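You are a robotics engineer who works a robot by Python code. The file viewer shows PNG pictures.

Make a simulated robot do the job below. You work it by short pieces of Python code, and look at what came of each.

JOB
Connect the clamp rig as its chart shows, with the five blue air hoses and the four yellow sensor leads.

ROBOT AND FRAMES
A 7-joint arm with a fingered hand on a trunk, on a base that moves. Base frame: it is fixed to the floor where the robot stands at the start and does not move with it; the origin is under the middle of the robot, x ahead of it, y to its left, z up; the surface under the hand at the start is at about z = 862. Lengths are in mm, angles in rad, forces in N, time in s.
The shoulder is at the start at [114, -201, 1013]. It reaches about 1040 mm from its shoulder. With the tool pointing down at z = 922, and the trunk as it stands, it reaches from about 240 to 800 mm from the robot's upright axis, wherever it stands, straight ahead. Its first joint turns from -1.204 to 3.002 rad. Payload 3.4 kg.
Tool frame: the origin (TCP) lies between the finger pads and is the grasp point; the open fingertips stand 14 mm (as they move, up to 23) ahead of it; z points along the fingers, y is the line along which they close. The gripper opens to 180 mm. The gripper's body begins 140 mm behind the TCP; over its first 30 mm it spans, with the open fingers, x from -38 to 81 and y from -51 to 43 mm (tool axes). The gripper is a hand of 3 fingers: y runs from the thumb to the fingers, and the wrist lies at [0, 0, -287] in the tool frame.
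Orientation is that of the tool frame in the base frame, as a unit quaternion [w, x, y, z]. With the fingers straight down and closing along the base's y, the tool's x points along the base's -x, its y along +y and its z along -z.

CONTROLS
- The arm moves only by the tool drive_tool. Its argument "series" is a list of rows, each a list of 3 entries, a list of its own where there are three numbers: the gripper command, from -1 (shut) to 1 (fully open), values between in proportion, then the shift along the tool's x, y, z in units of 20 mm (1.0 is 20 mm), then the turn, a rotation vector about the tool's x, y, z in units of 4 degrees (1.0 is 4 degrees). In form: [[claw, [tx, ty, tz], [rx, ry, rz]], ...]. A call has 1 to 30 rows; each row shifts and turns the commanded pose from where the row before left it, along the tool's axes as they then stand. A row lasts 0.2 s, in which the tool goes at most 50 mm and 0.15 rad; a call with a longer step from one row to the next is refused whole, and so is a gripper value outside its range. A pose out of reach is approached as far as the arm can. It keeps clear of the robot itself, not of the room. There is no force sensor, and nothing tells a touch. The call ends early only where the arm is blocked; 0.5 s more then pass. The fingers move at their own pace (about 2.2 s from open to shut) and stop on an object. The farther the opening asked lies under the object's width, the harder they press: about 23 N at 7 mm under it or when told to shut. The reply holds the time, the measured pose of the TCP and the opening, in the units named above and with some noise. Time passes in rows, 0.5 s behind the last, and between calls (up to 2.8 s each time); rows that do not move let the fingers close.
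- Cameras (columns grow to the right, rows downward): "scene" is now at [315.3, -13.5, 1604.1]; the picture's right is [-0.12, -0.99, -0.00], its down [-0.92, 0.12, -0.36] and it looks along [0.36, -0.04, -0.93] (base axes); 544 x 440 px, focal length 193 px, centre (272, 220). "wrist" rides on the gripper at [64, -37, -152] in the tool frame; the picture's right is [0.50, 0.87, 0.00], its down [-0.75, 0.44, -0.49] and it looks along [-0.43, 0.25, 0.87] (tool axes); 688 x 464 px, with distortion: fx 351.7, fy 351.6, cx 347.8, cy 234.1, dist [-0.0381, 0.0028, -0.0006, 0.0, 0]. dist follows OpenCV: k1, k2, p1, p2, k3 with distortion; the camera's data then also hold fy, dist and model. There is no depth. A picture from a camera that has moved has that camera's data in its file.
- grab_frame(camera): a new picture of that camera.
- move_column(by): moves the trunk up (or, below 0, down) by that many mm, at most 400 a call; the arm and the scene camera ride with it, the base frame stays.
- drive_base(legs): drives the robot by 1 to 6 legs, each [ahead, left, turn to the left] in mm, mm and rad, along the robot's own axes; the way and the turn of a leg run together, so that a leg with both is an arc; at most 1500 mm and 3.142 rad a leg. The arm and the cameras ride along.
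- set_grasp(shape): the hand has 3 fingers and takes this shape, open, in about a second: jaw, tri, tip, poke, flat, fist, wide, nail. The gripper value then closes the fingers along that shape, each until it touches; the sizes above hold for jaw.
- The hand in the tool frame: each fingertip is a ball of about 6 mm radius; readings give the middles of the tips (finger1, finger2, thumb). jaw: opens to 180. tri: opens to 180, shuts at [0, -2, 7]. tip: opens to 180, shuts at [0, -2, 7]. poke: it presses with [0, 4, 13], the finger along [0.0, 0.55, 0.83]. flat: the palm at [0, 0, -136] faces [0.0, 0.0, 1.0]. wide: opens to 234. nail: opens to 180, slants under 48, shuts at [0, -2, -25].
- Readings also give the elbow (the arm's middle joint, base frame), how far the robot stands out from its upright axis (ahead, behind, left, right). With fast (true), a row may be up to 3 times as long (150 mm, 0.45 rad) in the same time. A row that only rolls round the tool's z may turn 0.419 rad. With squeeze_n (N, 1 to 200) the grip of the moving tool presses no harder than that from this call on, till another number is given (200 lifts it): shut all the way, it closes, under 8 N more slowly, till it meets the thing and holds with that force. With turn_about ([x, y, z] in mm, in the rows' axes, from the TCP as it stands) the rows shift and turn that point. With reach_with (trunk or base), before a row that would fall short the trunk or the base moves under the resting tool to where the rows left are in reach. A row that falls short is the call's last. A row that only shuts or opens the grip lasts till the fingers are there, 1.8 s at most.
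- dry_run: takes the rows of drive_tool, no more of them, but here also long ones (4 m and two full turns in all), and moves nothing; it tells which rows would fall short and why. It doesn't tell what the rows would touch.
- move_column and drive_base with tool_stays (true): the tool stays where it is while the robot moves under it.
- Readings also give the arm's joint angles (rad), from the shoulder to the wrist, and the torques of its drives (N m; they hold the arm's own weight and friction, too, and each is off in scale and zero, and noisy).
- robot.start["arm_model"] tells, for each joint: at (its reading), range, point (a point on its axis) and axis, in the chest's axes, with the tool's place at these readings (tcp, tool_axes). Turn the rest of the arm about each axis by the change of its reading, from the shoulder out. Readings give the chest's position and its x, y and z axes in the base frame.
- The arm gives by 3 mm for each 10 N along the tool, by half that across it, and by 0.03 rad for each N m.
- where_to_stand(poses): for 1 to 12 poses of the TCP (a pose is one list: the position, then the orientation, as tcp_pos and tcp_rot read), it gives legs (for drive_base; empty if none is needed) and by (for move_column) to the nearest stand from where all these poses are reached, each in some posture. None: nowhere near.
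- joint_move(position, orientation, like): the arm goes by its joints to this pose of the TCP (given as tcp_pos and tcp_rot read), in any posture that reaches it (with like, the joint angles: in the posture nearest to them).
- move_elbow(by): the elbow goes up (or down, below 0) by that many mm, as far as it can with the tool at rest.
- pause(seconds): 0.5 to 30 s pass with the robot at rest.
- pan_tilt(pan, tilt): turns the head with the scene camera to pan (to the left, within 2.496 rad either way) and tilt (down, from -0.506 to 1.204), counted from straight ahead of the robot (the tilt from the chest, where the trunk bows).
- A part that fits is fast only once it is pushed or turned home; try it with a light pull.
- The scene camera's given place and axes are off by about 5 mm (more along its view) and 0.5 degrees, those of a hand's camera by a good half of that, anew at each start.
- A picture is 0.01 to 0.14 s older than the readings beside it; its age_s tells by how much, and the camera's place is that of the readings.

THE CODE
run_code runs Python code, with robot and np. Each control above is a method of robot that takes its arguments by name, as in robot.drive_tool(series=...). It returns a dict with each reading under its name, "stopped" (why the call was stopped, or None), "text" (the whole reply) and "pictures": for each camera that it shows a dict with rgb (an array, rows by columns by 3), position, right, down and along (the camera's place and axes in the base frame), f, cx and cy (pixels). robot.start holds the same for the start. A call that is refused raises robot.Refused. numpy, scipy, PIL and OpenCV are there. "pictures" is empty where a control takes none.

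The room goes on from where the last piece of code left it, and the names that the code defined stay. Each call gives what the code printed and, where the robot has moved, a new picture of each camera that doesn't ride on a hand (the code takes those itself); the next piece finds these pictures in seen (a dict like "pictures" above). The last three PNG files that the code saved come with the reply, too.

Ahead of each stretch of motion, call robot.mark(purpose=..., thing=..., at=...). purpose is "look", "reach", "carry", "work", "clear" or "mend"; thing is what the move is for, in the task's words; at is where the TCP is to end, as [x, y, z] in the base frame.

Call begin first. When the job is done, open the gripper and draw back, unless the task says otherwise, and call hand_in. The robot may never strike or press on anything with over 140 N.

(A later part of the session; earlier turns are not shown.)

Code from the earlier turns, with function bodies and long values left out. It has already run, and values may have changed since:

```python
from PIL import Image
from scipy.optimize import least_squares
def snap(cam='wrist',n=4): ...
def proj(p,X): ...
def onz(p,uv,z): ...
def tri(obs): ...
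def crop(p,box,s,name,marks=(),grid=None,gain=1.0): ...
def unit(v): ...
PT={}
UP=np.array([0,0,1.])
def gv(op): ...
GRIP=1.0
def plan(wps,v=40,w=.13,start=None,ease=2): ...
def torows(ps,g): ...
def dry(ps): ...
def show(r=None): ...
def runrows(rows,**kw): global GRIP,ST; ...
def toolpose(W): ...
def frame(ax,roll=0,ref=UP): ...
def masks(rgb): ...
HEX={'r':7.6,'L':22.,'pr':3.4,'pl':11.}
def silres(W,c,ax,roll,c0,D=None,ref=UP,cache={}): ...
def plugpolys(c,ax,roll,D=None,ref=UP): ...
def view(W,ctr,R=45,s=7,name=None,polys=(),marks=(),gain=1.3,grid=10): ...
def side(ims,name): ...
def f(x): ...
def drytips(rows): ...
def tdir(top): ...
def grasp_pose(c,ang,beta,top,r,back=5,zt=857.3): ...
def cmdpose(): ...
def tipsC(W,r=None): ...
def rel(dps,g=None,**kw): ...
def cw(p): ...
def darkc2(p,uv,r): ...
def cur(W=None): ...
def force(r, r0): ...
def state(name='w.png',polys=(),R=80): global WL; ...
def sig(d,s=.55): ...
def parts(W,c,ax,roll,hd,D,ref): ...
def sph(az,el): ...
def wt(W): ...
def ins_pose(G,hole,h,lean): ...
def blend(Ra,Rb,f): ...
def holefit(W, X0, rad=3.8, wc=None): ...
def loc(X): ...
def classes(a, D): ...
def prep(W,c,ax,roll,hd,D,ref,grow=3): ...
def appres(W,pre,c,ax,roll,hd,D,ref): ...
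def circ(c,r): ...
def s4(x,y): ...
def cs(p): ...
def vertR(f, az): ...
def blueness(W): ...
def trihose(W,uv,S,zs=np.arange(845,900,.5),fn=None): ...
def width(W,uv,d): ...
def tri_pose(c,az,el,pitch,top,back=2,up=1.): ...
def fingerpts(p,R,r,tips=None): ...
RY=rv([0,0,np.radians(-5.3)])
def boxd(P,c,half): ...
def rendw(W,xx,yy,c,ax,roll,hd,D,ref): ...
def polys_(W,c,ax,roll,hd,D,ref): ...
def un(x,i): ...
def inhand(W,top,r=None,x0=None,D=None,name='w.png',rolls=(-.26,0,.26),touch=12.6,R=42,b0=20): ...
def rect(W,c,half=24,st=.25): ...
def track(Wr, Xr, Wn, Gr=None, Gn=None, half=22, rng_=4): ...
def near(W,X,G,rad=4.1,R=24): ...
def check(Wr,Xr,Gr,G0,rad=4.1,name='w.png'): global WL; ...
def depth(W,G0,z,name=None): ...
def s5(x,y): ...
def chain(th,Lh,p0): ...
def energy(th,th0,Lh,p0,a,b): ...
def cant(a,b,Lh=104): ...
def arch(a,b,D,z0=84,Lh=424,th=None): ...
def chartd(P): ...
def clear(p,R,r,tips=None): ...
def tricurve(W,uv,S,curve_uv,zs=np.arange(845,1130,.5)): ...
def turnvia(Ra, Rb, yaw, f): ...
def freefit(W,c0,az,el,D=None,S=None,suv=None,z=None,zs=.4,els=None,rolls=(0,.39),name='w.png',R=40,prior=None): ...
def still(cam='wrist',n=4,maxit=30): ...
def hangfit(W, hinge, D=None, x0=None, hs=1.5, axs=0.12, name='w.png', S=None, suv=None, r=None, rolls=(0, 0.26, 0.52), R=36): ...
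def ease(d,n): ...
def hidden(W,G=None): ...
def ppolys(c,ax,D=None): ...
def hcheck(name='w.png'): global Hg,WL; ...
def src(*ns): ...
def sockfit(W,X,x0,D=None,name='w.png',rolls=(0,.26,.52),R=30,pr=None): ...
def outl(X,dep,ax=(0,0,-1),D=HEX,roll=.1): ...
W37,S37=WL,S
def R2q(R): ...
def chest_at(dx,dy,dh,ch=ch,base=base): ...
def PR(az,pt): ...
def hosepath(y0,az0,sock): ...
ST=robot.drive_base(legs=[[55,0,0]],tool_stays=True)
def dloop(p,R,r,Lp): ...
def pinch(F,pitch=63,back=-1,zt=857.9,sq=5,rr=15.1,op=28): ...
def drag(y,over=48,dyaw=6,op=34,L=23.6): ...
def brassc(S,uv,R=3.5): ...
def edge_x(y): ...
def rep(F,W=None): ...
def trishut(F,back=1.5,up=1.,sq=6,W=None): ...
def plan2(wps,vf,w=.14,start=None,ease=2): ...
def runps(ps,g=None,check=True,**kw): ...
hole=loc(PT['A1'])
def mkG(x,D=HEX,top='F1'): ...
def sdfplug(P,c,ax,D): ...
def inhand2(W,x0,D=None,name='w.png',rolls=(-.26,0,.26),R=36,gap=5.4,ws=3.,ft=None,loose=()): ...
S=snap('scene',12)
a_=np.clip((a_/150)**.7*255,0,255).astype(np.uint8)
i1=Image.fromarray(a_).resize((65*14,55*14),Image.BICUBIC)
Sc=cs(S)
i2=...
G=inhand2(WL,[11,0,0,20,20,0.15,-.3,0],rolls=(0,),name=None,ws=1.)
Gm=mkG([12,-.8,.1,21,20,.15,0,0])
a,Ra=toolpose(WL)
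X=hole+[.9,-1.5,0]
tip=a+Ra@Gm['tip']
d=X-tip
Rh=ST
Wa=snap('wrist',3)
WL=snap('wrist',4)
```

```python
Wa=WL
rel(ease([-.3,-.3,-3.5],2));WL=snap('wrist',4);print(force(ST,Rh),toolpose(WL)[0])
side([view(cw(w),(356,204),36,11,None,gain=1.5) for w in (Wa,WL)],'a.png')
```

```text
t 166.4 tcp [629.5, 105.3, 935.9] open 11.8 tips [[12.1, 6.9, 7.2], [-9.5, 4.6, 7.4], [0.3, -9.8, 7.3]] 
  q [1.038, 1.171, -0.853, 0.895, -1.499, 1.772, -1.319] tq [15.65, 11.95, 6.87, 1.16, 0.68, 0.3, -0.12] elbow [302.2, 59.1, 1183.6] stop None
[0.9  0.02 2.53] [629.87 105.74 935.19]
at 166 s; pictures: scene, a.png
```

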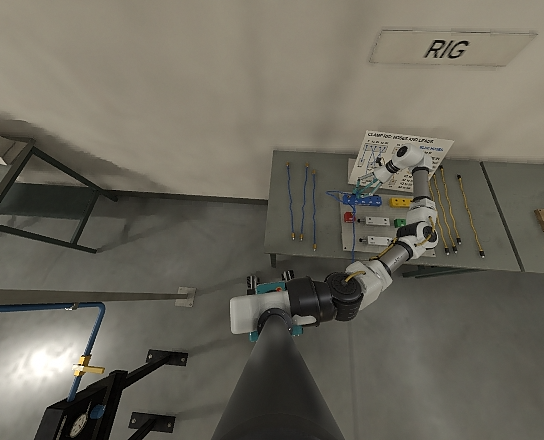

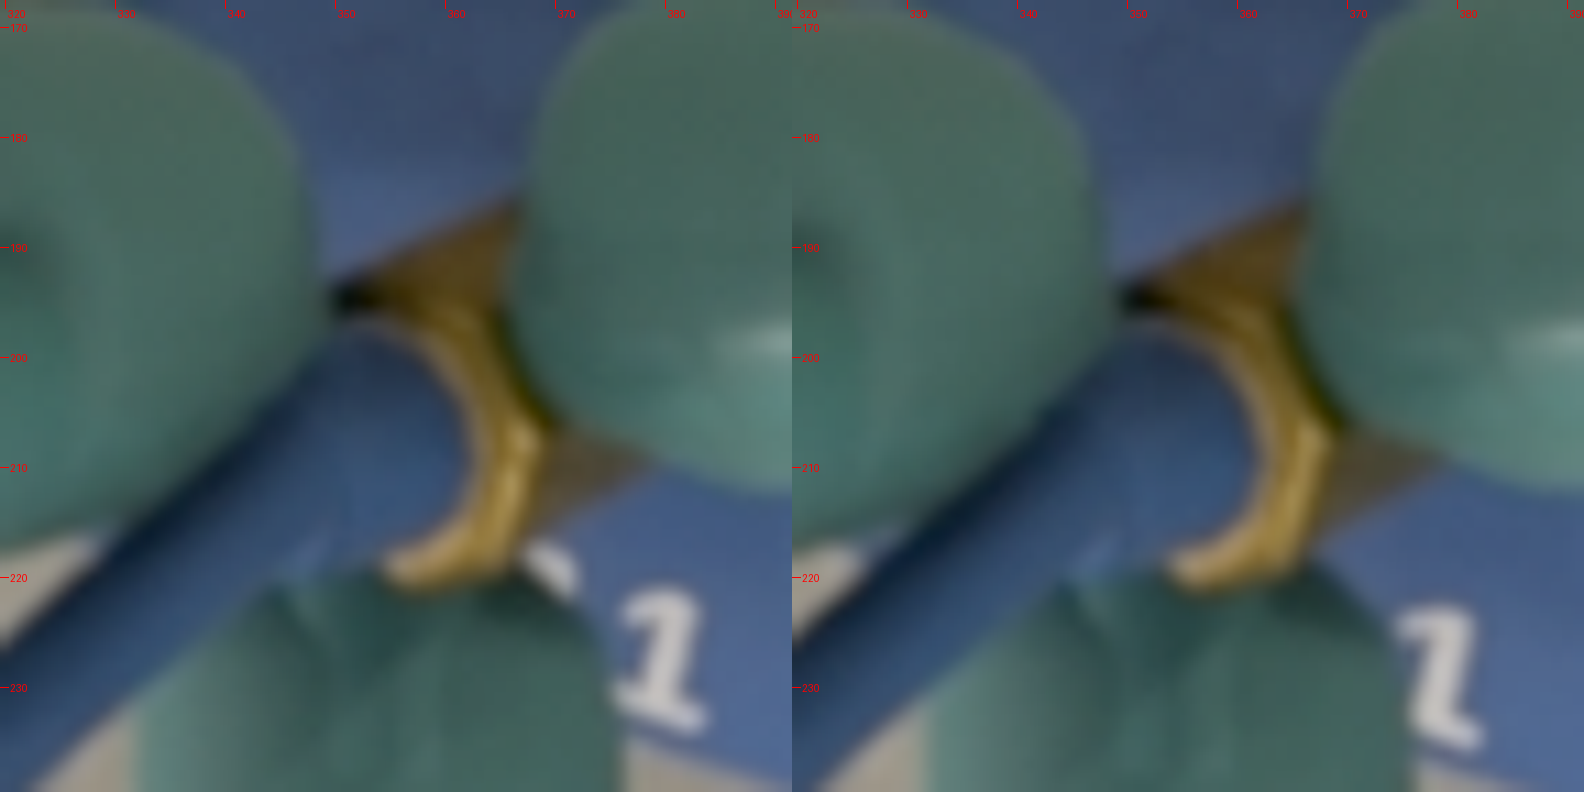

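```python
ax=np.array([-.2,-.1,-.97])
rel([ax*2,ax*5,ax*4],g=[-1,gv(16.5),gv(16.5)]);WL=snap('wrist',4);print(force(ST,Rh),toolpose(WL)[0])
view(cw(WL),(356,204),45,10,'a.png',gain=1.5,polys=[(circ(X,4.1),'yellow')])
Image.fromarray(WL['rgb']).resize((1376,928),Image.LANCZOS).save('b.png')
```

```text
t 167.6 tcp [626.5, 103.3, 922.5] open 19.2 tips [[12.2, 8.3, 6.5], [-13.8, 9.3, 7.1], [0.4, -15.9, 7.1]] 
  q [1.014, 1.173, -0.855, 0.892, -1.491, 1.751, -1.33] tq [17.24, 13.34, 8.41, 1.64, 1.07, 0.26, -0.08] elbow [300.4, 55.2, 1181.3] stop None
[ 0.34  0.97 -1.22] [626.99 103.25 921.84]
at 168 s; pictures: scene, a.png, b.png
```

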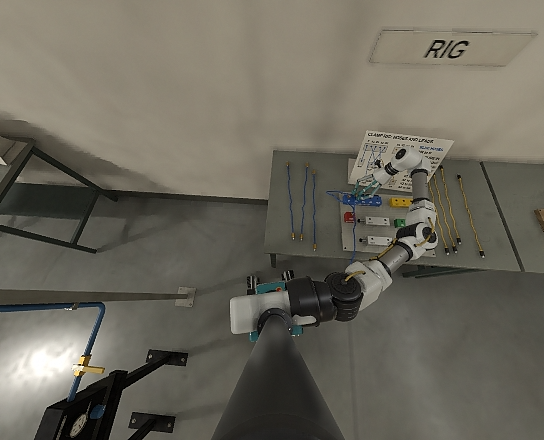

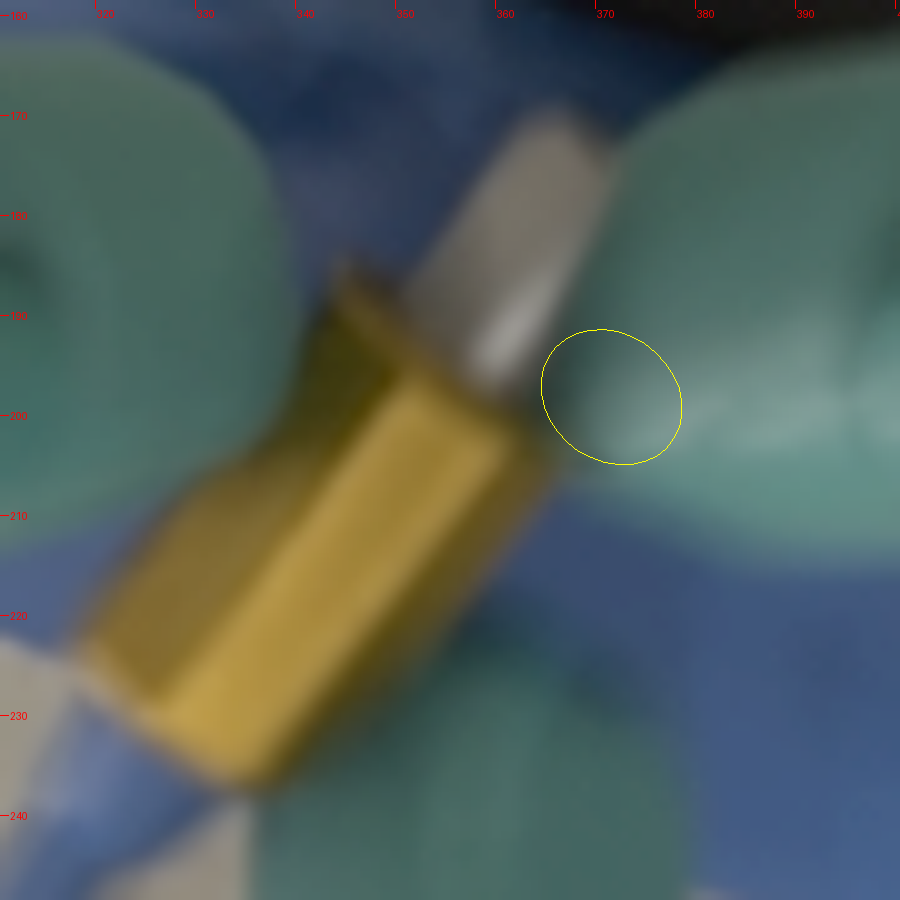

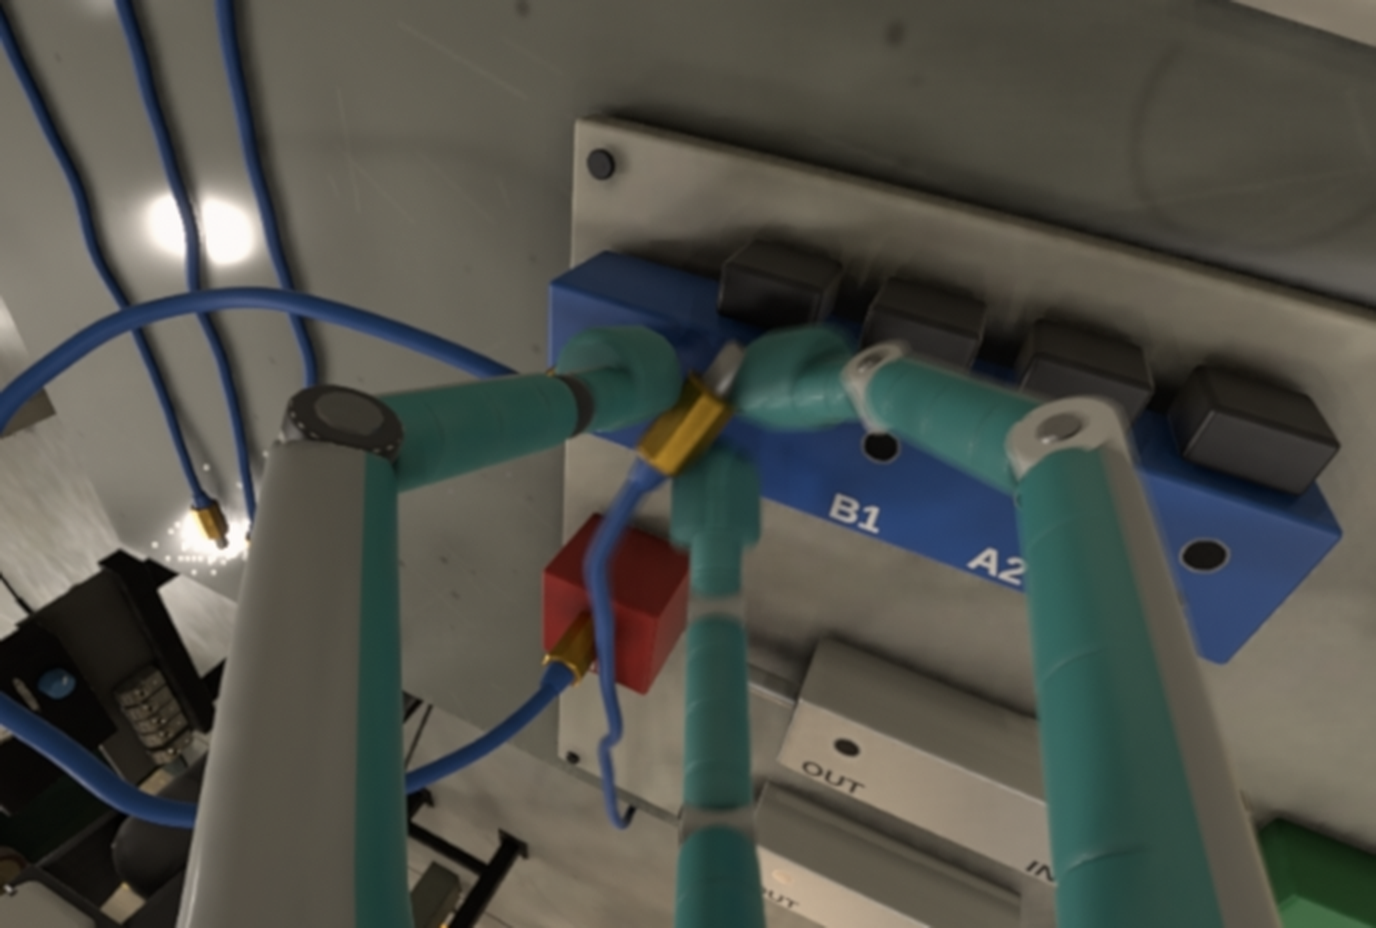

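```python
WL=still(maxit=3);S=snap('scene',3);print(WL['d'],ST['fingertips'],tipsC(WL))
Wc=cw(WL)
view(Wc,(345,210),55,8,'a.png',gain=1.5,polys=[(circ(X,4.1),'yellow')],marks=[tuple(proj(Wc,t)) for t in tipsC(WL)])
Image.fromarray(WL['rgb']).resize((1376,928),Image.LANCZOS).save('b.png')
crop(S,(310,160,410,290),8,'c.png',gain=1.3)
```

```text
3.74754844036849 [[12.2, 8.3, 6.5], [-13.8, 9.3, 7.1], [0.4, -15.9, 7.1]] [[633.23  94.05 910.27]
 [609.75 103.59 916.18]
 [633.83 119.17 919.95]]
at 170 s; pictures: a.png, b.png, c.png
```

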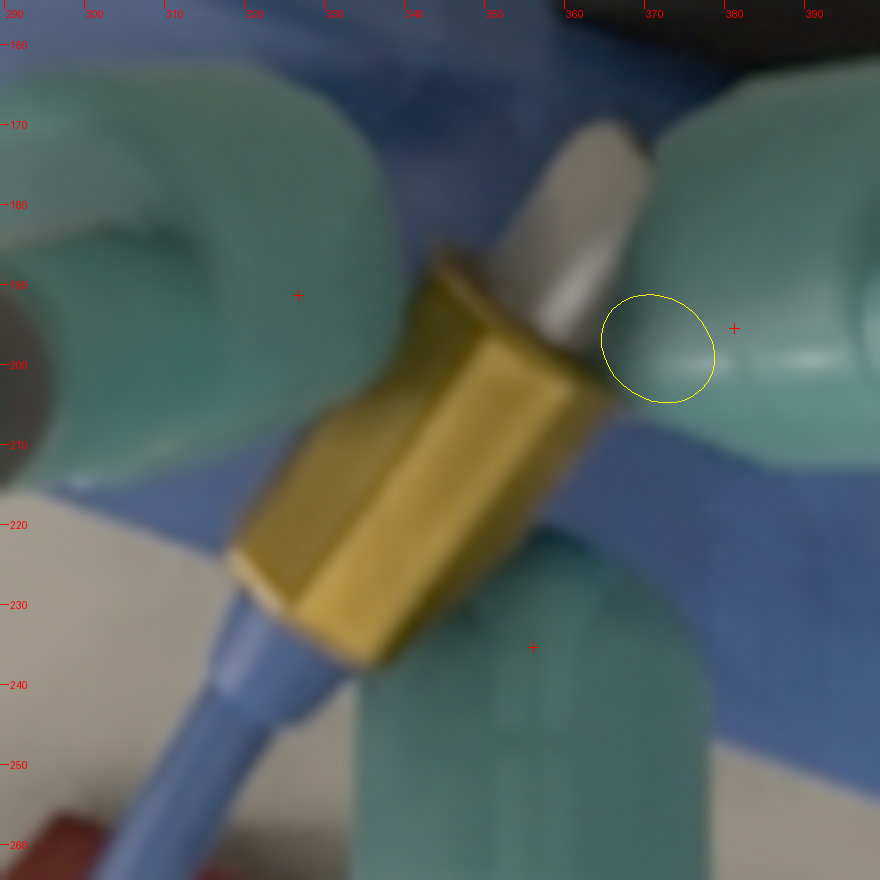

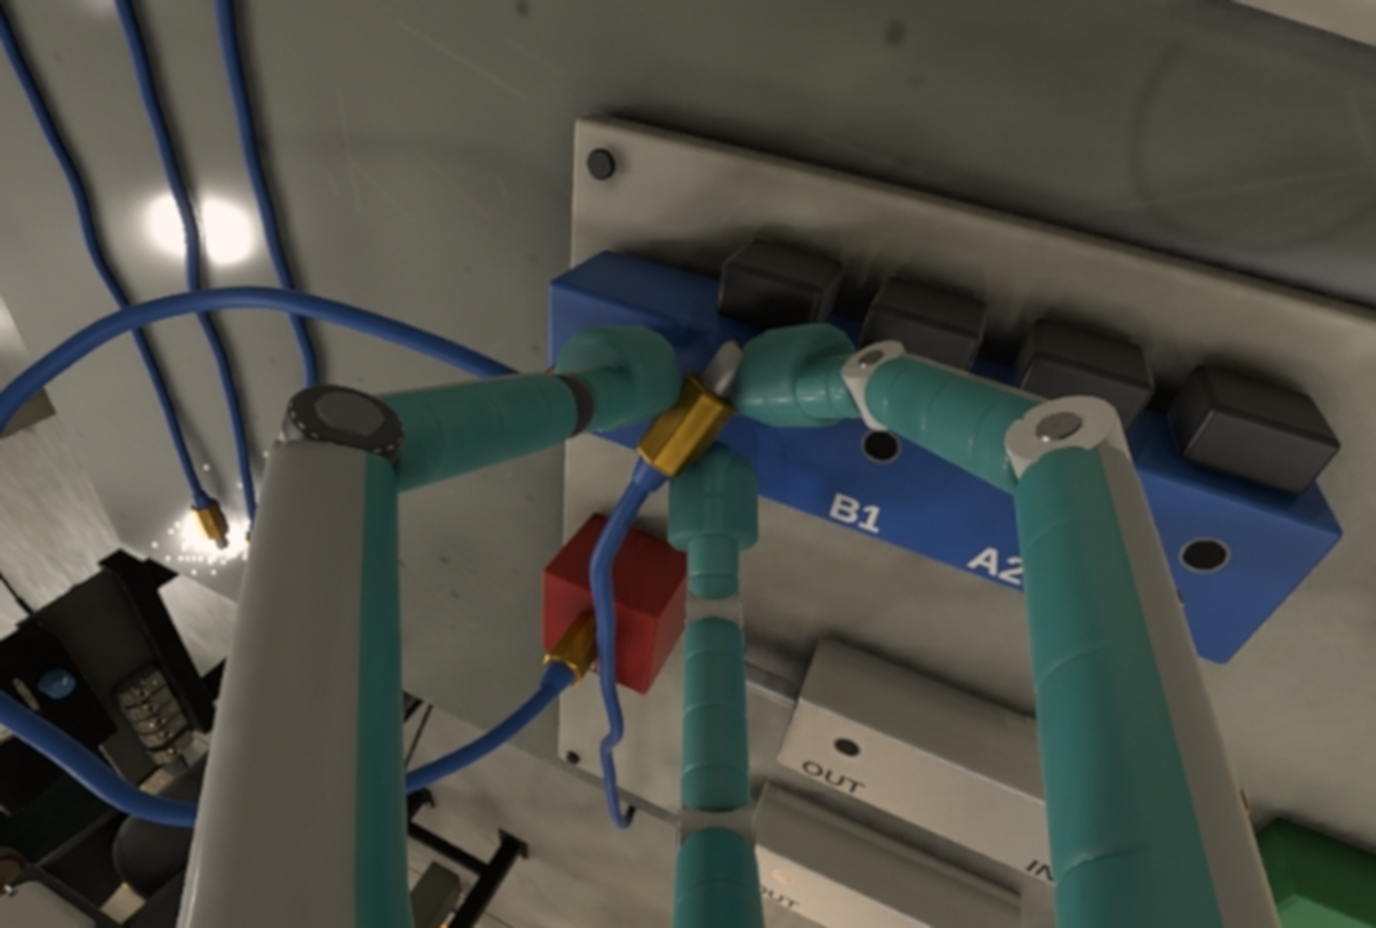

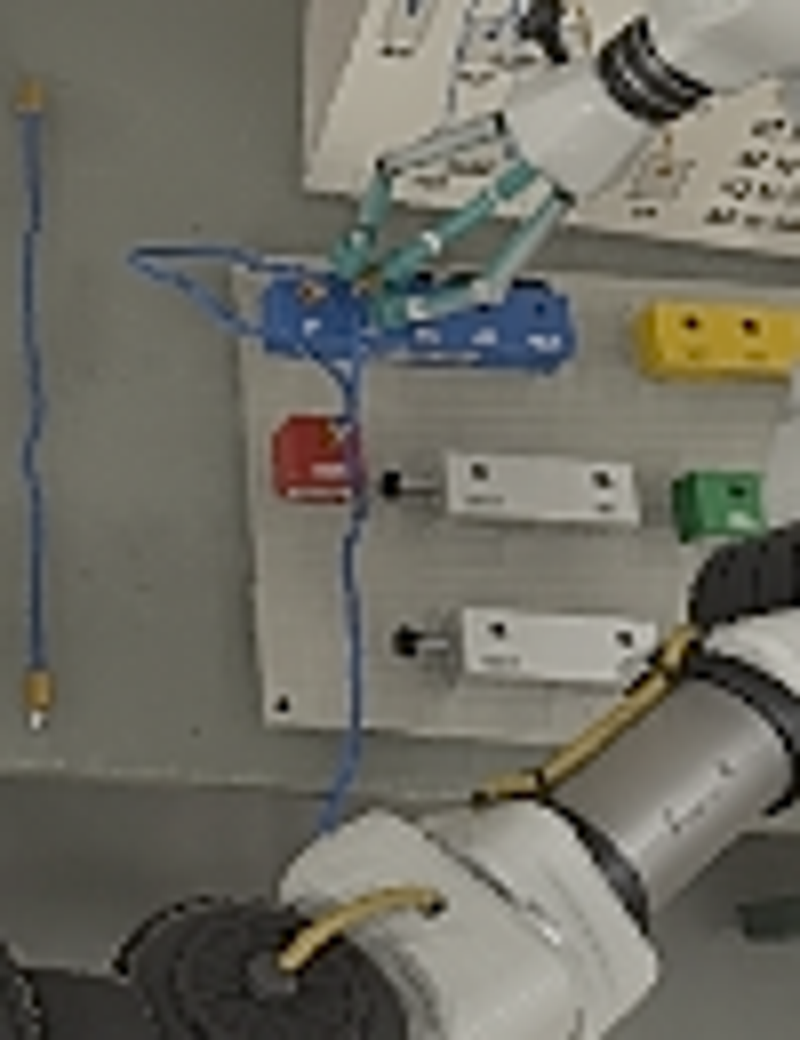

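```python
ft=tipsC(WL)
for z in (912,920):
    c0=onz(Wc,(341,211),z)
    F=freefit(WL,c0,-15,-20,name='c.png');print(F['c'],F['az'],F['el']);print([v.round(1) for v in sdfplug(ft,F['c'],F['ax'],HEX)])
print('tip',F['c']+F['ax']*23.5,'hinge',F['c']-F['ax']*19.9)
```

```text
fit [623.86, 111.12, 919.37, -25.27, -34.62, -0.42, -1.34, -0.09] 0.0989
  fit [623.79, 111.14, 919.19, -25.13, -34.76, 0.37, -0.28, 0.47] 0.1011
[623.86 111.12 919.37] -25.267576746206466 -34.62445712725295
[array([7.6, 7.7, 4.7]), array([18.1, -6. ,  4.3]), array([11.5, 15.2, 12.1])]
  fit [623.8, 111.17, 919.13, -25.32, -34.46, -0.42, -1.99, -0.16] 0.0976
  fit [623.94, 111.11, 919.34, -25.39, -34.46, 0.37, -2.18, -0.15] 0.0971
[623.94 111.11 919.34] -25.391579523265644 -34.46089561455264
[array([7.5, 7.8, 4.7]), array([18.1, -6.1,  4.2]), array([11.5, 15.2, 12.1])]
tip [641.44 102.8  906.04] hinge [609.11 118.14 930.6 ]
at 170 s; pictures: c.png
```

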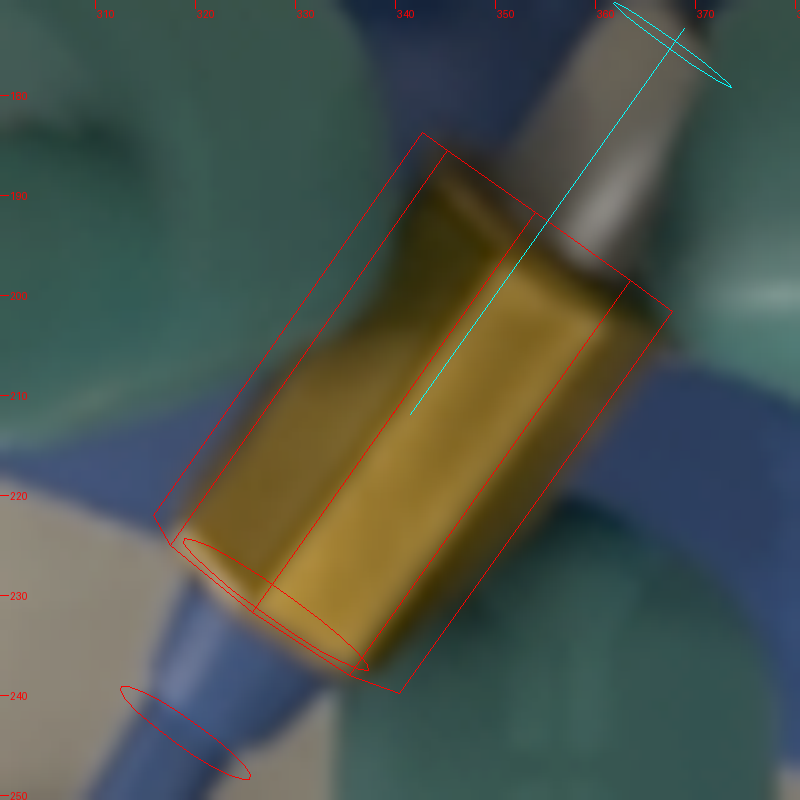

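```python
r=robot.grab_frame(camera='wrist');print({k:r[k] for k in r if k not in('pictures','text')})
if 'fingertips' in r: ST=r
ft=tipsC(WL);print(ft)
ims=[]
for z in (906,911):
    F=freefit(WL,onz(Wc,(341,211),z),-20,-25,z=z,zs=.3,name=None);print(F['c'],F['az'],F['el']);print([v.round(1) for v in sdfplug(ft,F['c'],F['ax'],HEX)],'tip',F['c']+F['ax']*23.5,'hinge',F['c']-F['ax']*19.9);ims.append(F['im'])
side(ims,'c.png')
```

```text
{'stopped': None, 'taken': ''}
[[633.23  94.05 910.27]
 [609.75 103.59 916.18]
 [633.83 119.17 919.95]]
  fit [615.03, 116.43, 906.1, -24.56, -36.22, -0.43, -0.19, -0.12] 0.1096
  fit [615.03, 116.43, 906.1, -24.56, -36.22, 0.36, -0.19, -0.12] 0.1096
[615.03 116.43 906.1 ] -24.56234757174253 -36.21813448153749
[array([16.6,  8.8, 15.6]), array([18.4, -5.5,  4.7]), array([22.6, 16.2, 23. ])] tip [632.27 108.55 892.21] hinge [600.43 123.11 917.85]
  fit [619.07, 114.03, 911.1, -24.54, -34.14, -0.42, -0.52, -0.16] 0.1068
  fit [619.1, 114.01, 911.11, -24.54, -34.13, 0.36, -0.53, -0.16] 0.107
[619.07 114.03 911.1 ] -24.53853209342945 -34.14444527353328
[array([11.1,  6.1, 10. ]), array([18. , -6.3,  4.4]), array([16.6, 13.5, 17.4])] tip [636.76 105.95 897.91] hinge [604.08 120.87 922.27]
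at 170 s; pictures: c.png
```

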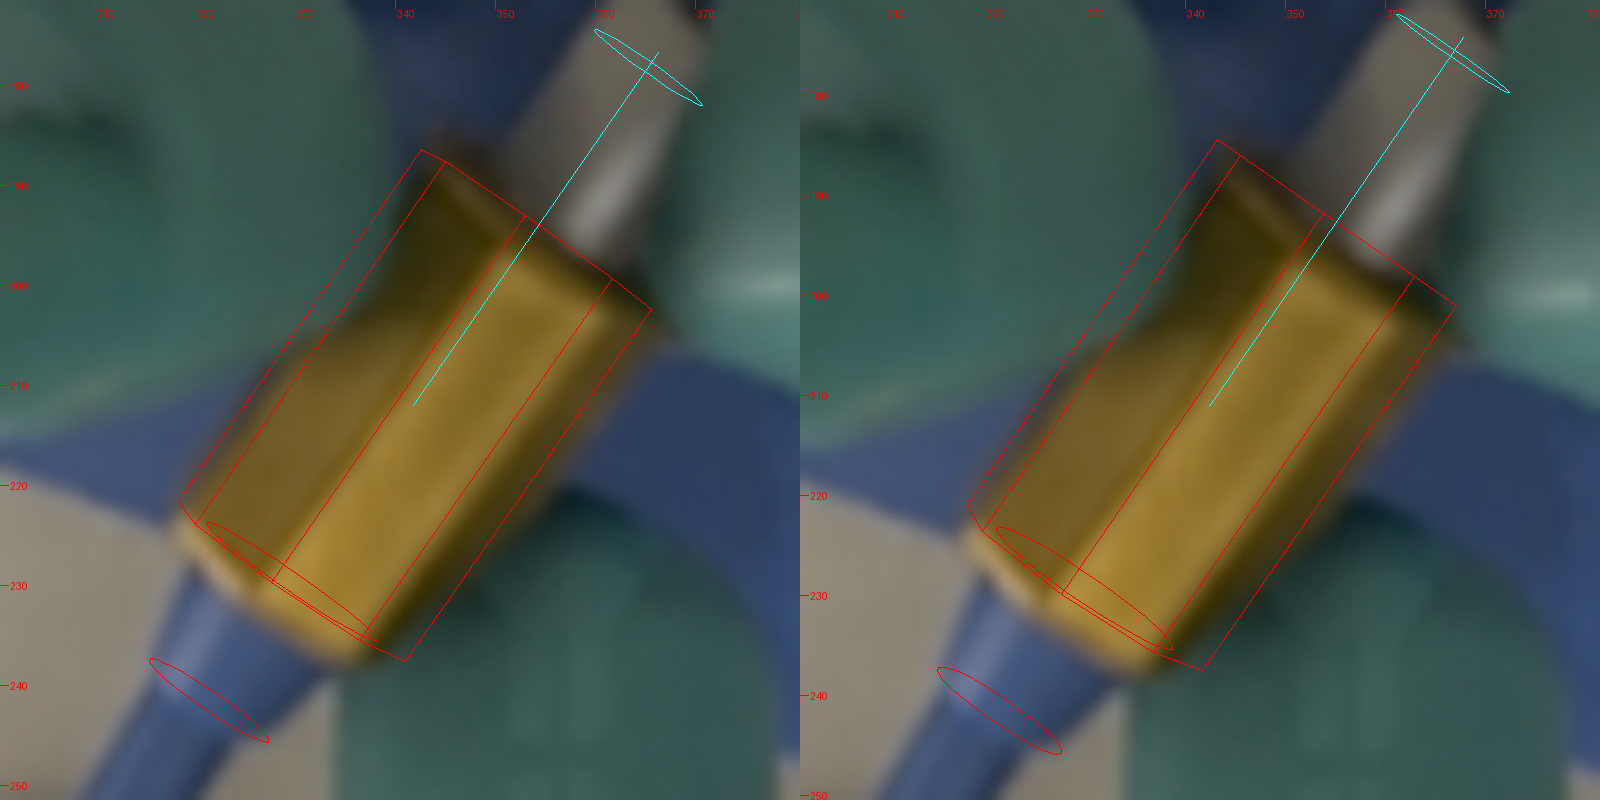

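```python
a,Ra=toolpose(WL);c=np.array([623,111.6,918.]);ax=sph(-25,-34.5);ct=Ra.T@(c-a);axt=Ra.T@ax
R2=PR(325,90);print('axis after',R2@axt)
p2=np.array([683,62,899.])-R2@ct;print(p2,clear(p2,R2,16),clear(p2,R2,23))
wps=[(a+[12,-8,22],blend(Ra,R2,.25)),(p2+[-5,3,22],blend(Ra,R2,.9)),(p2,R2)]
ps=plan(wps,v=22,w=.1,start=cur(WL));print(len(ps),dry(ps),[clear(p,R,16) for p,R in ps])
```

```text
axis after [ 0.93 -0.2  -0.31]
[688.33  57.5  906.12] {'chart': 29.2} {'chart': 24.3}
9 every row is in reach
fingertips at the last pose, as now bent (base frame): [[699.0, 50.0, 900.0], [676.0, 51.0, 900.0], [690.0, 73.0, 900.0]] [{'valve': 6.5}, {'valve': 11.8}, {'valve': 21.0}, {}, {}, {}, {}, {'chart': 33.9}, {'chart': 29.2}]
at 170 s; pictures: scene
```

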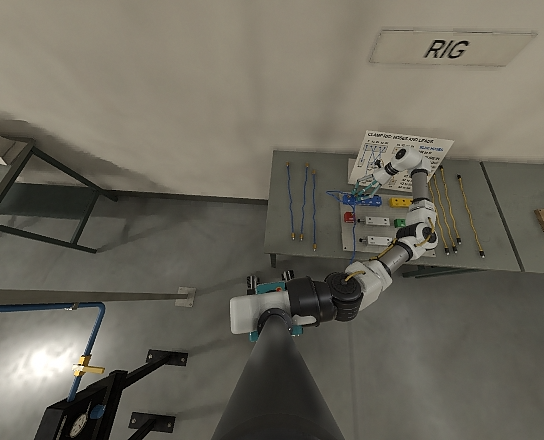

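```python
robot.mark(purpose='mend',thing='second blue hose, plug for A1',at=p2.tolist())
runrows(torows(ps,GRIP)+[[gv(34),[0,0,0],[0,0,0]]]);show()
WL=still(maxit=3);S=snap('scene',3);print(WL['d'])
Image.fromarray(WL['rgb']).resize((1376,928),Image.LANCZOS).save('b.png')
crop(S,(310,160,410,290),8,'c.png',gain=1.3)
```

```text
t 172.8 tcp [688.7, 59.2, 906.7] open 35.3 tips [[19.7, 11.4, 7.4], [-20.3, 11.7, 7.0], [-0.1, -22.8, 6.9]] 
  q [1.155, 1.114, -0.967, 0.948, -1.848, 1.614, -1.602] tq [19.24, 9.62, 8.16, 1.16, 0.78, 0.19, -0.15] elbow [327.3, 74.3, 1193.2] stop None
4.287796234006493
at 173 s; pictures: scene, b.png, c.png
```

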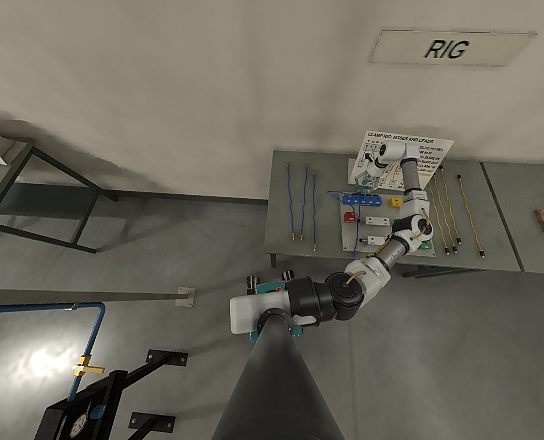

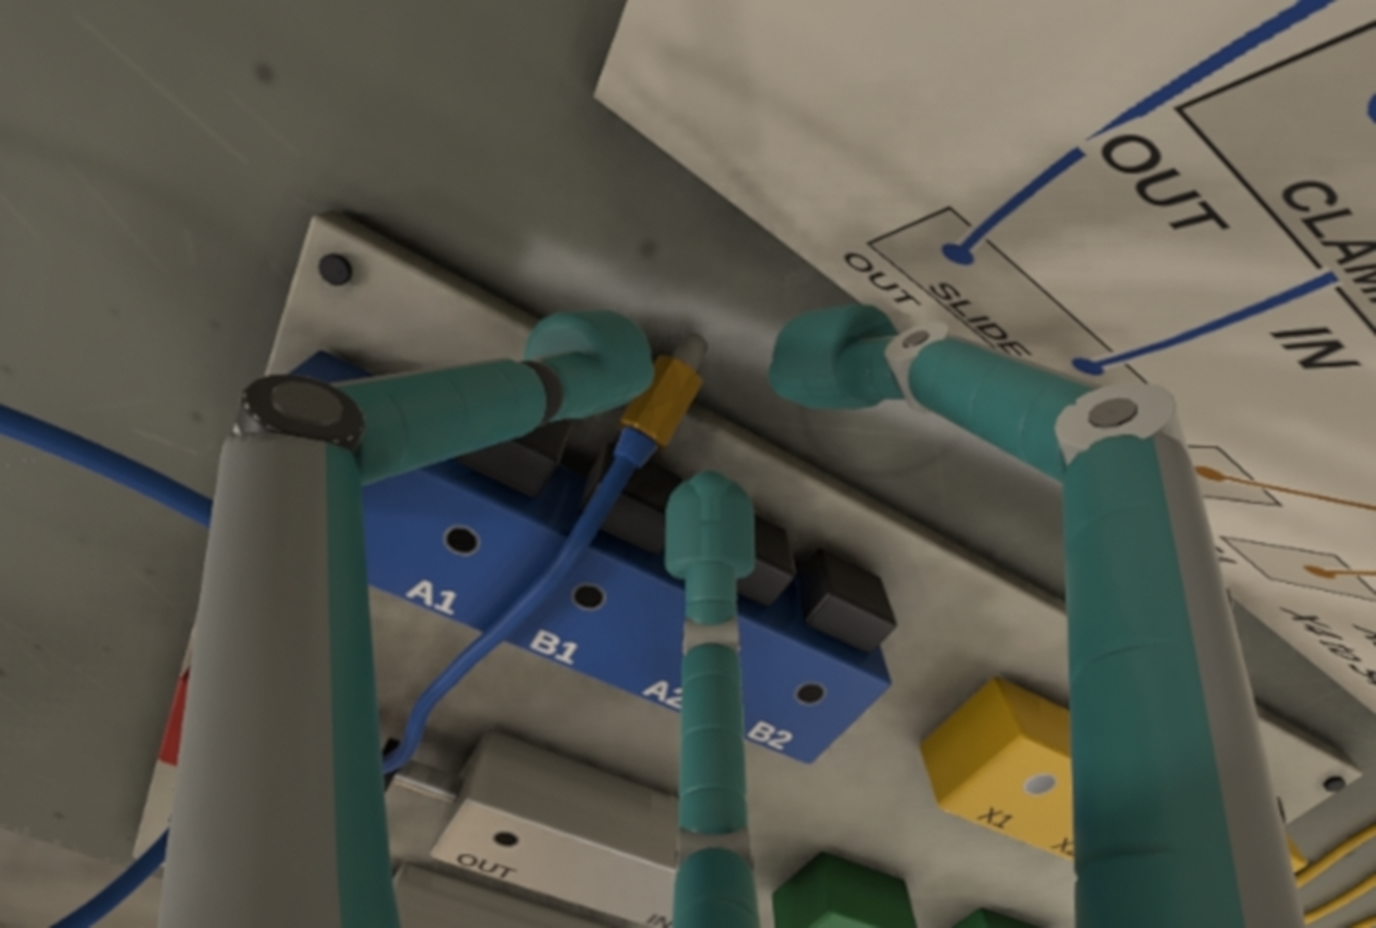

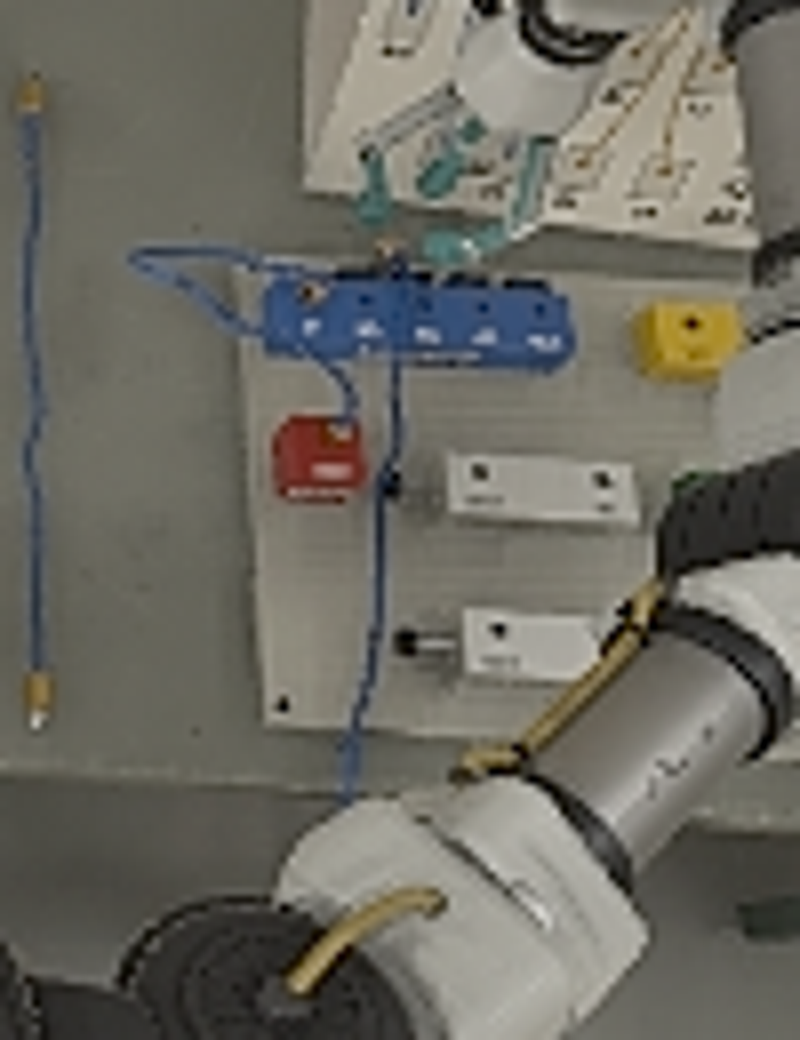

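```python
Wc=cw(WL);Sc=cs(S);W41=WL
u=brassc(S,(358.3,190.7),2.5);uP=brassc(S,(348.6,196),2.5);off=uP-proj(Sc,loc(PT['P'])+[0,0,13]);print(u,off,tri([(Wc,(331,200)),(Sc,u)]))
F=freefit(WL,onz(Wc,(331,200),872),-10,-35,name='c.png');print(F['c'],F['az'],F['el'],'tip',F['c']+F['ax']*23.5,'hinge',F['c']-F['ax']*19.9)
for k in ('A1','B1','B2','COUT'):
    r=holefit(WL,loc(PT[k]));print(k,(r[0]-loc(PT[k]))[:2],round(r[1],2),r[2])
# box corner: B2's box, from two views
print('box',tri([(Wc,(437,325)),(cw(W37),(429.5,281))]),tri([(Wc,(413,298)),(cw(W37),(431,262))]))
for z in (885,890): print(onz(Wc,(446.5,315),z),onz(Wc,(413,298),z),onz(Wc,(439,325),z))
```

```text
code114:4: RuntimeWarning: invalid value encountered in divide
  m=w*(np.hypot(xx-uv[0],yy-uv[1])<R);uv=np.array([(m*xx).sum(),(m*yy).sum()])/m.sum()
[357.8 190. ] [nan nan] (array([677.72,  70.11, 876.08]), [3.321191449668806, 3.321191449668822])
  fit [675.96, 67.5, 878.4, -12.8, -41.01, -0.24, 0.13, -0.02] 0.0293
  fit [675.62, 67.37, 877.56, -12.76, -40.59, 0.48, 0.21, -0.04] 0.0281
[675.62  67.37 877.56] -12.763137634314212 -40.58774008535113 tip [693.02  63.42 862.27] hinge [660.88  70.7  890.51]
A1 [-0.6   0.05] 4.05 36
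B1 [-0.65 -0.22] 4.03 36
B2 [-0.53 -0.47] 4.03 36
COUT [-0.99 -0.03] 4.43 36
box (array([642.  , -16.28, 904.29]), [2.4827766544235255, 2.4827766544234517]) (array([643.33,  -0.54, 885.42]), [5.2284315144249, 5.228431514424846])
[636.52 -33.95 885.  ] [639.71  -6.52 885.  ] [626.83 -34.26 885.  ]
[639.9  -30.36 890.  ] [642.99  -3.71 890.  ] [630.48 -30.66 890.  ]
at 173 s; pictures: c.png
```

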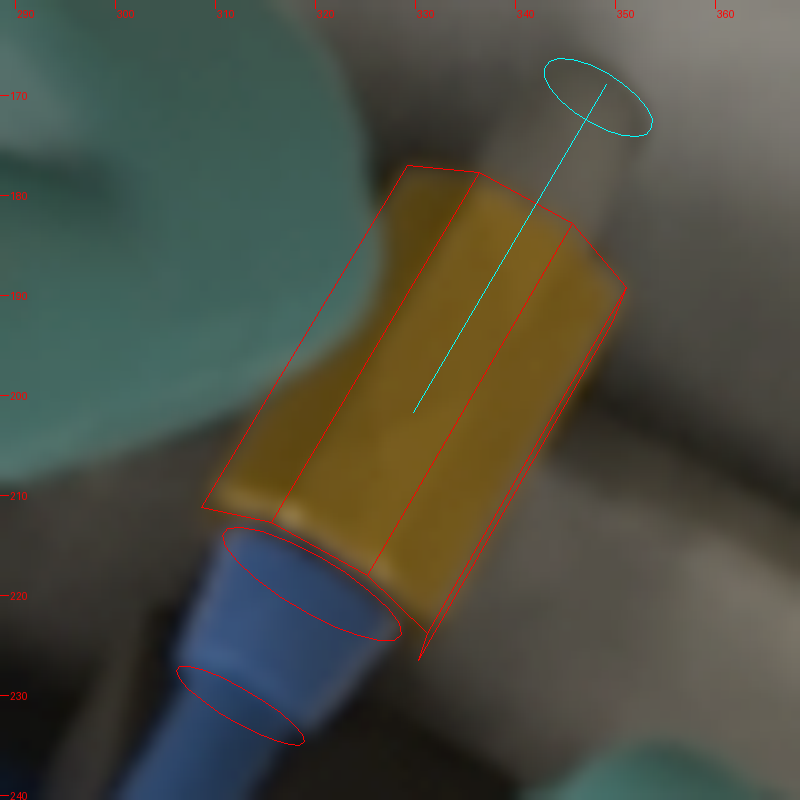

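```python
def boxcl(p,R,r):
    P=fingerpts(p,R,r);ex=RY[:,0];return round(float(min(boxd(P,loc(PT[k])+22*ex-[0,0,20],[9,14,13]).min() for k in('A1','B1','A2','B2'))),1)
def postcl(p,R,r,keys):
    P=fingerpts(p,R,r);out={}
    for k in keys:
        h=loc(PT[k]);d=np.hypot(np.maximum(0,np.hypot(P[:,0]-h[0],P[:,1]-h[1])-8),np.maximum(0,P[:,2]-h[2]-33))-P[:,3]
        if d.min()<20: out[k]=round(float(d.min()),1)
    return out
for pt in (62,66,70,74):
    pg,Rg=tri_pose(F['c'],F['az'],F['el'],pt,'F1',back=0,up=1);print(pt,pg,clear(pg,Rg,21),boxcl(pg,Rg,21),postcl(pg,Rg,21,['P']))
pg,Rg=tri_pose(F['c'],F['az'],F['el'],68,'F1',back=0,up=1)
Gx=mkG([0,0,0,25,0,0,0,0])
for lean in (320,335,350):
    pi,Ri=ins_pose(Gx,hole,14,lean);ps=plan([(pg,Rg),(pg+[-10,10,60],blend(Rg,Ri,.3)),(pi,Ri),(pi-[0,0,38],Ri)]);print(lean,dry(ps)[:300],postcl(pi-[0,0,26],Ri,22,['P']),clear(pi-[0,0,26],Ri,13))
```

```text
62 [672.91  67.98 884.76] {'table': 16.2, 'plate': 5.2, 'valve': -4.3, 'chart': 39.1} -4.3 {'P': -2.7}
66 [673.36  67.88 884.99] {'table': 16.8, 'plate': 5.8, 'valve': -1.3, 'chart': 37.9} -3.6 {'P': 1.1}
70 [673.82  67.77 885.18] {'table': 17.5, 'plate': 6.5, 'valve': 1.7, 'chart': 36.8} -3.3 {'P': 5.3}
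74 [674.29  67.67 885.34] {'table': 18.2, 'plate': 7.2, 'valve': 4.4, 'chart': 35.7} -2.6 {'P': 9.9}
320 every row is in reach
fingertips at the last pose, as now bent (base frame): [[638.0, 89.0, 886.0], [601.0, 94.0, 901.0], [627.0, 125.0, 901.0]] {'P': 0.2} {'valve': -0.5}
335 every row is in reach
fingertips at the last pose, as now bent (base frame): [[641.0, 94.0, 886.0], [604.0, 89.0, 901.0], [621.0, 126.0, 901.0]] {'P': -4.7} {'valve': -0.5}
350 every row is in reach
fingertips at the last pose, as now bent (base frame): [[643.0, 100.0, 886.0], [608.0, 85.0, 901.0], [615.0, 125.0, 901.0]] {'P': -3.9} {'valve': -0.5}
at 173 s; pictures: scene
```

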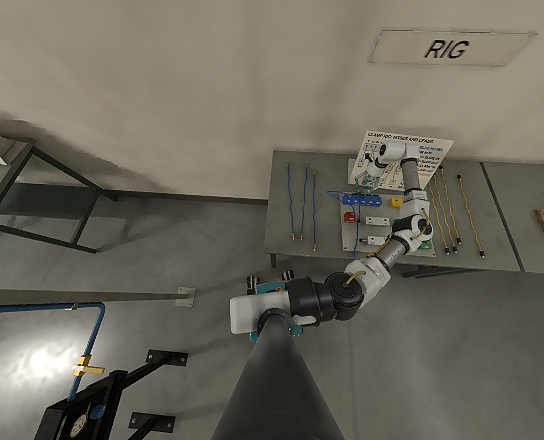

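```python
pg,Rg=tri_pose(F['c'],F['az'],F['el'],76,'F1',back=1.5,up=1.2);print(pg,clear(pg,Rg,18.5),boxcl(pg,Rg,18.5),postcl(pg,Rg,18.5,['P']))
wps=[(pg+[3,-1,20],Rg),(pg,Rg)];ps=plan(wps,v=14,w=.12,start=cur(WL),ease=1);print([(clear(p,R,19),boxcl(p,R,19)) for p,R in ps])
robot.mark(purpose='mend',thing='second blue hose, plug for A1',at=pg.tolist())
runps(ps,g=gv(25))
WL=still(maxit=2);F=freefit(WL,F['c'],F['az'],F['el'],name='c.png');print(F['c'],F['az'],F['el']);rep(F)
```

```text
[673.54  67.84 886.53] {'table': 20.0, 'plate': 9.0, 'valve': 6.9, 'chart': 38.5} -2.1 {'P': 13.2}
[({'chart': 27.6}, 18.2), ({'chart': 29.5}, 17.3), ({'chart': 33.3}, 15.3), ({'valve': 23.0, 'chart': 37.2}, 12.8), ({'plate': 23.7, 'valve': 19.0, 'chart': 40.0}, 9.1), ({'plate': 14.8, 'valve': 11.2, 'chart': 39.7}, 1.7), ({'table': 19.9, 'plate': 8.9, 'valve': 6.7, 'chart': 38.2}, -2.3)]
t 174.6 tcp [674.3, 66.1, 887.2] open 25.3 tips [[16.0, 8.0, 7.5], [-16.5, 10.5, 7.1], [0.1, -19.9, 7.6]] 
  q [0.946, 1.333, -0.962, 1.333, -1.78, 1.269, -1.787] tq [15.32, 12.81, 9.74, 0.34, 0.79, 0.22, -0.12] elbow [252.3, 31.6, 1204.7] stop None
  rows 6 err [ 0.76 -1.74  0.67] [ 0.19 -0.15 -0.05]
  fit [673.28, 67.39, 874.38, -13.68, -42.08, -0.25, 1.0, -0.51] 0.0459
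  fit [673.28, 67.4, 874.4, -13.67, -42.13, 0.53, 1.03, -0.53] 0.0409
[673.28  67.4  874.4 ] -13.668046012356537 -42.127714276768764
along [ 8.8 -6.3 -6.8] dist [20.4 18.3 16.6] centre off [-2.34  1.05 -4.95]
at 175 s; pictures: scene, c.png
```

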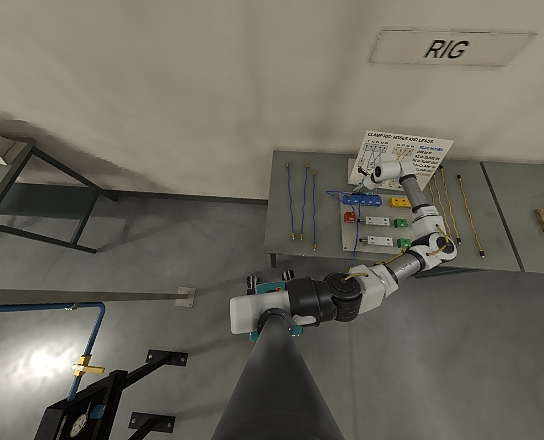

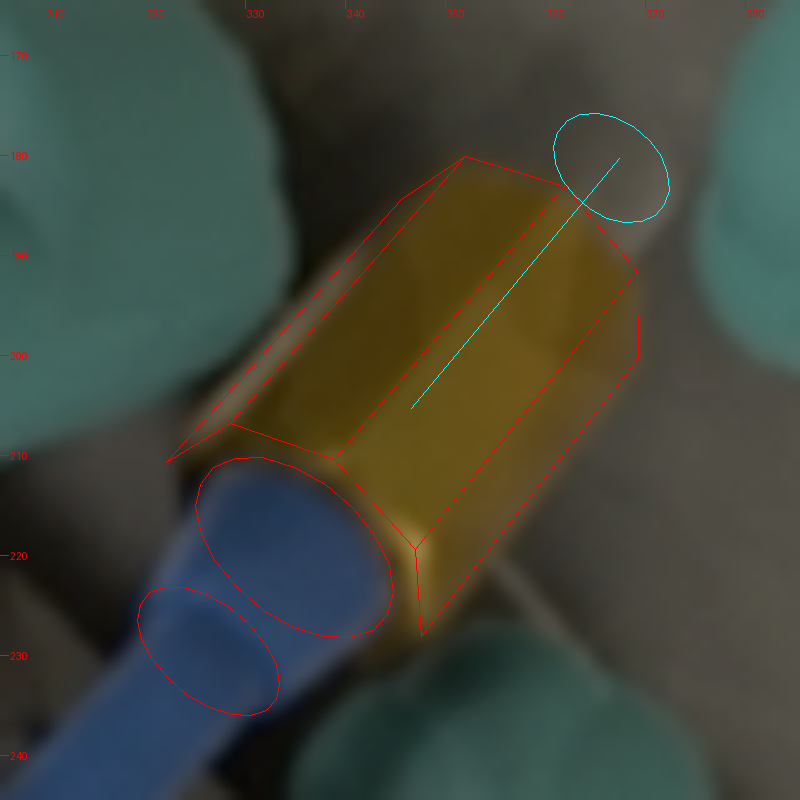

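```python
F['c']=np.array([674.1,67.4,875.5]);ft=tipsC(WL);u,v=frame(F['ax'],0,UP);d=F['c']-1.0*F['ax']+1.5*u-ft.mean(0);print(d)
rel([d*.7,d*.3,[0,0,0]],g=[gv(19),-1,-1],squeeze_n=6)
WL=snap('wrist',3);G=inhand(WL,'F1',name='c.png',b0=28)
```

```text
[-1.26  0.99 -2.07]
t 176.0 tcp [673.0, 68.0, 884.1] open 17.0 tips [[6.0, 2.8, 4.3], [-8.9, 8.0, 5.2], [-0.4, -12.7, 6.2]] 
  q [0.941, 1.335, -0.963, 1.339, -1.782, 1.264, -1.782] tq [14.2, 12.37, 9.09, 0.4, 0.9, 0.31, -0.13] elbow [249.2, 31.3, 1202.1] stop None
  fit [5.04, -4.93, 0.53, 38.91, -3.43, -0.08, 2.08, -0.29] 0.063 [11.67 11.4  11.23] tip [11.78  5.17 30.52]
  fit [4.97, -4.92, 0.5, 38.4, -3.45, -0.08, 2.07, -0.28] 0.0632 [11.7  11.41 11.2 ] tip [11.57  5.   30.58]
  fit [4.9, -4.91, 0.47, 37.96, -3.32, 0.7, 2.06, -0.25] 0.0617 [11.71 11.43 11.18] tip [11.34  4.94 30.62]
centre [-1.83 -1.1  12.13] axis [0.56 0.26 0.79] tip [11.34  4.94 30.62]
at 176 s; pictures: scene, c.png
```

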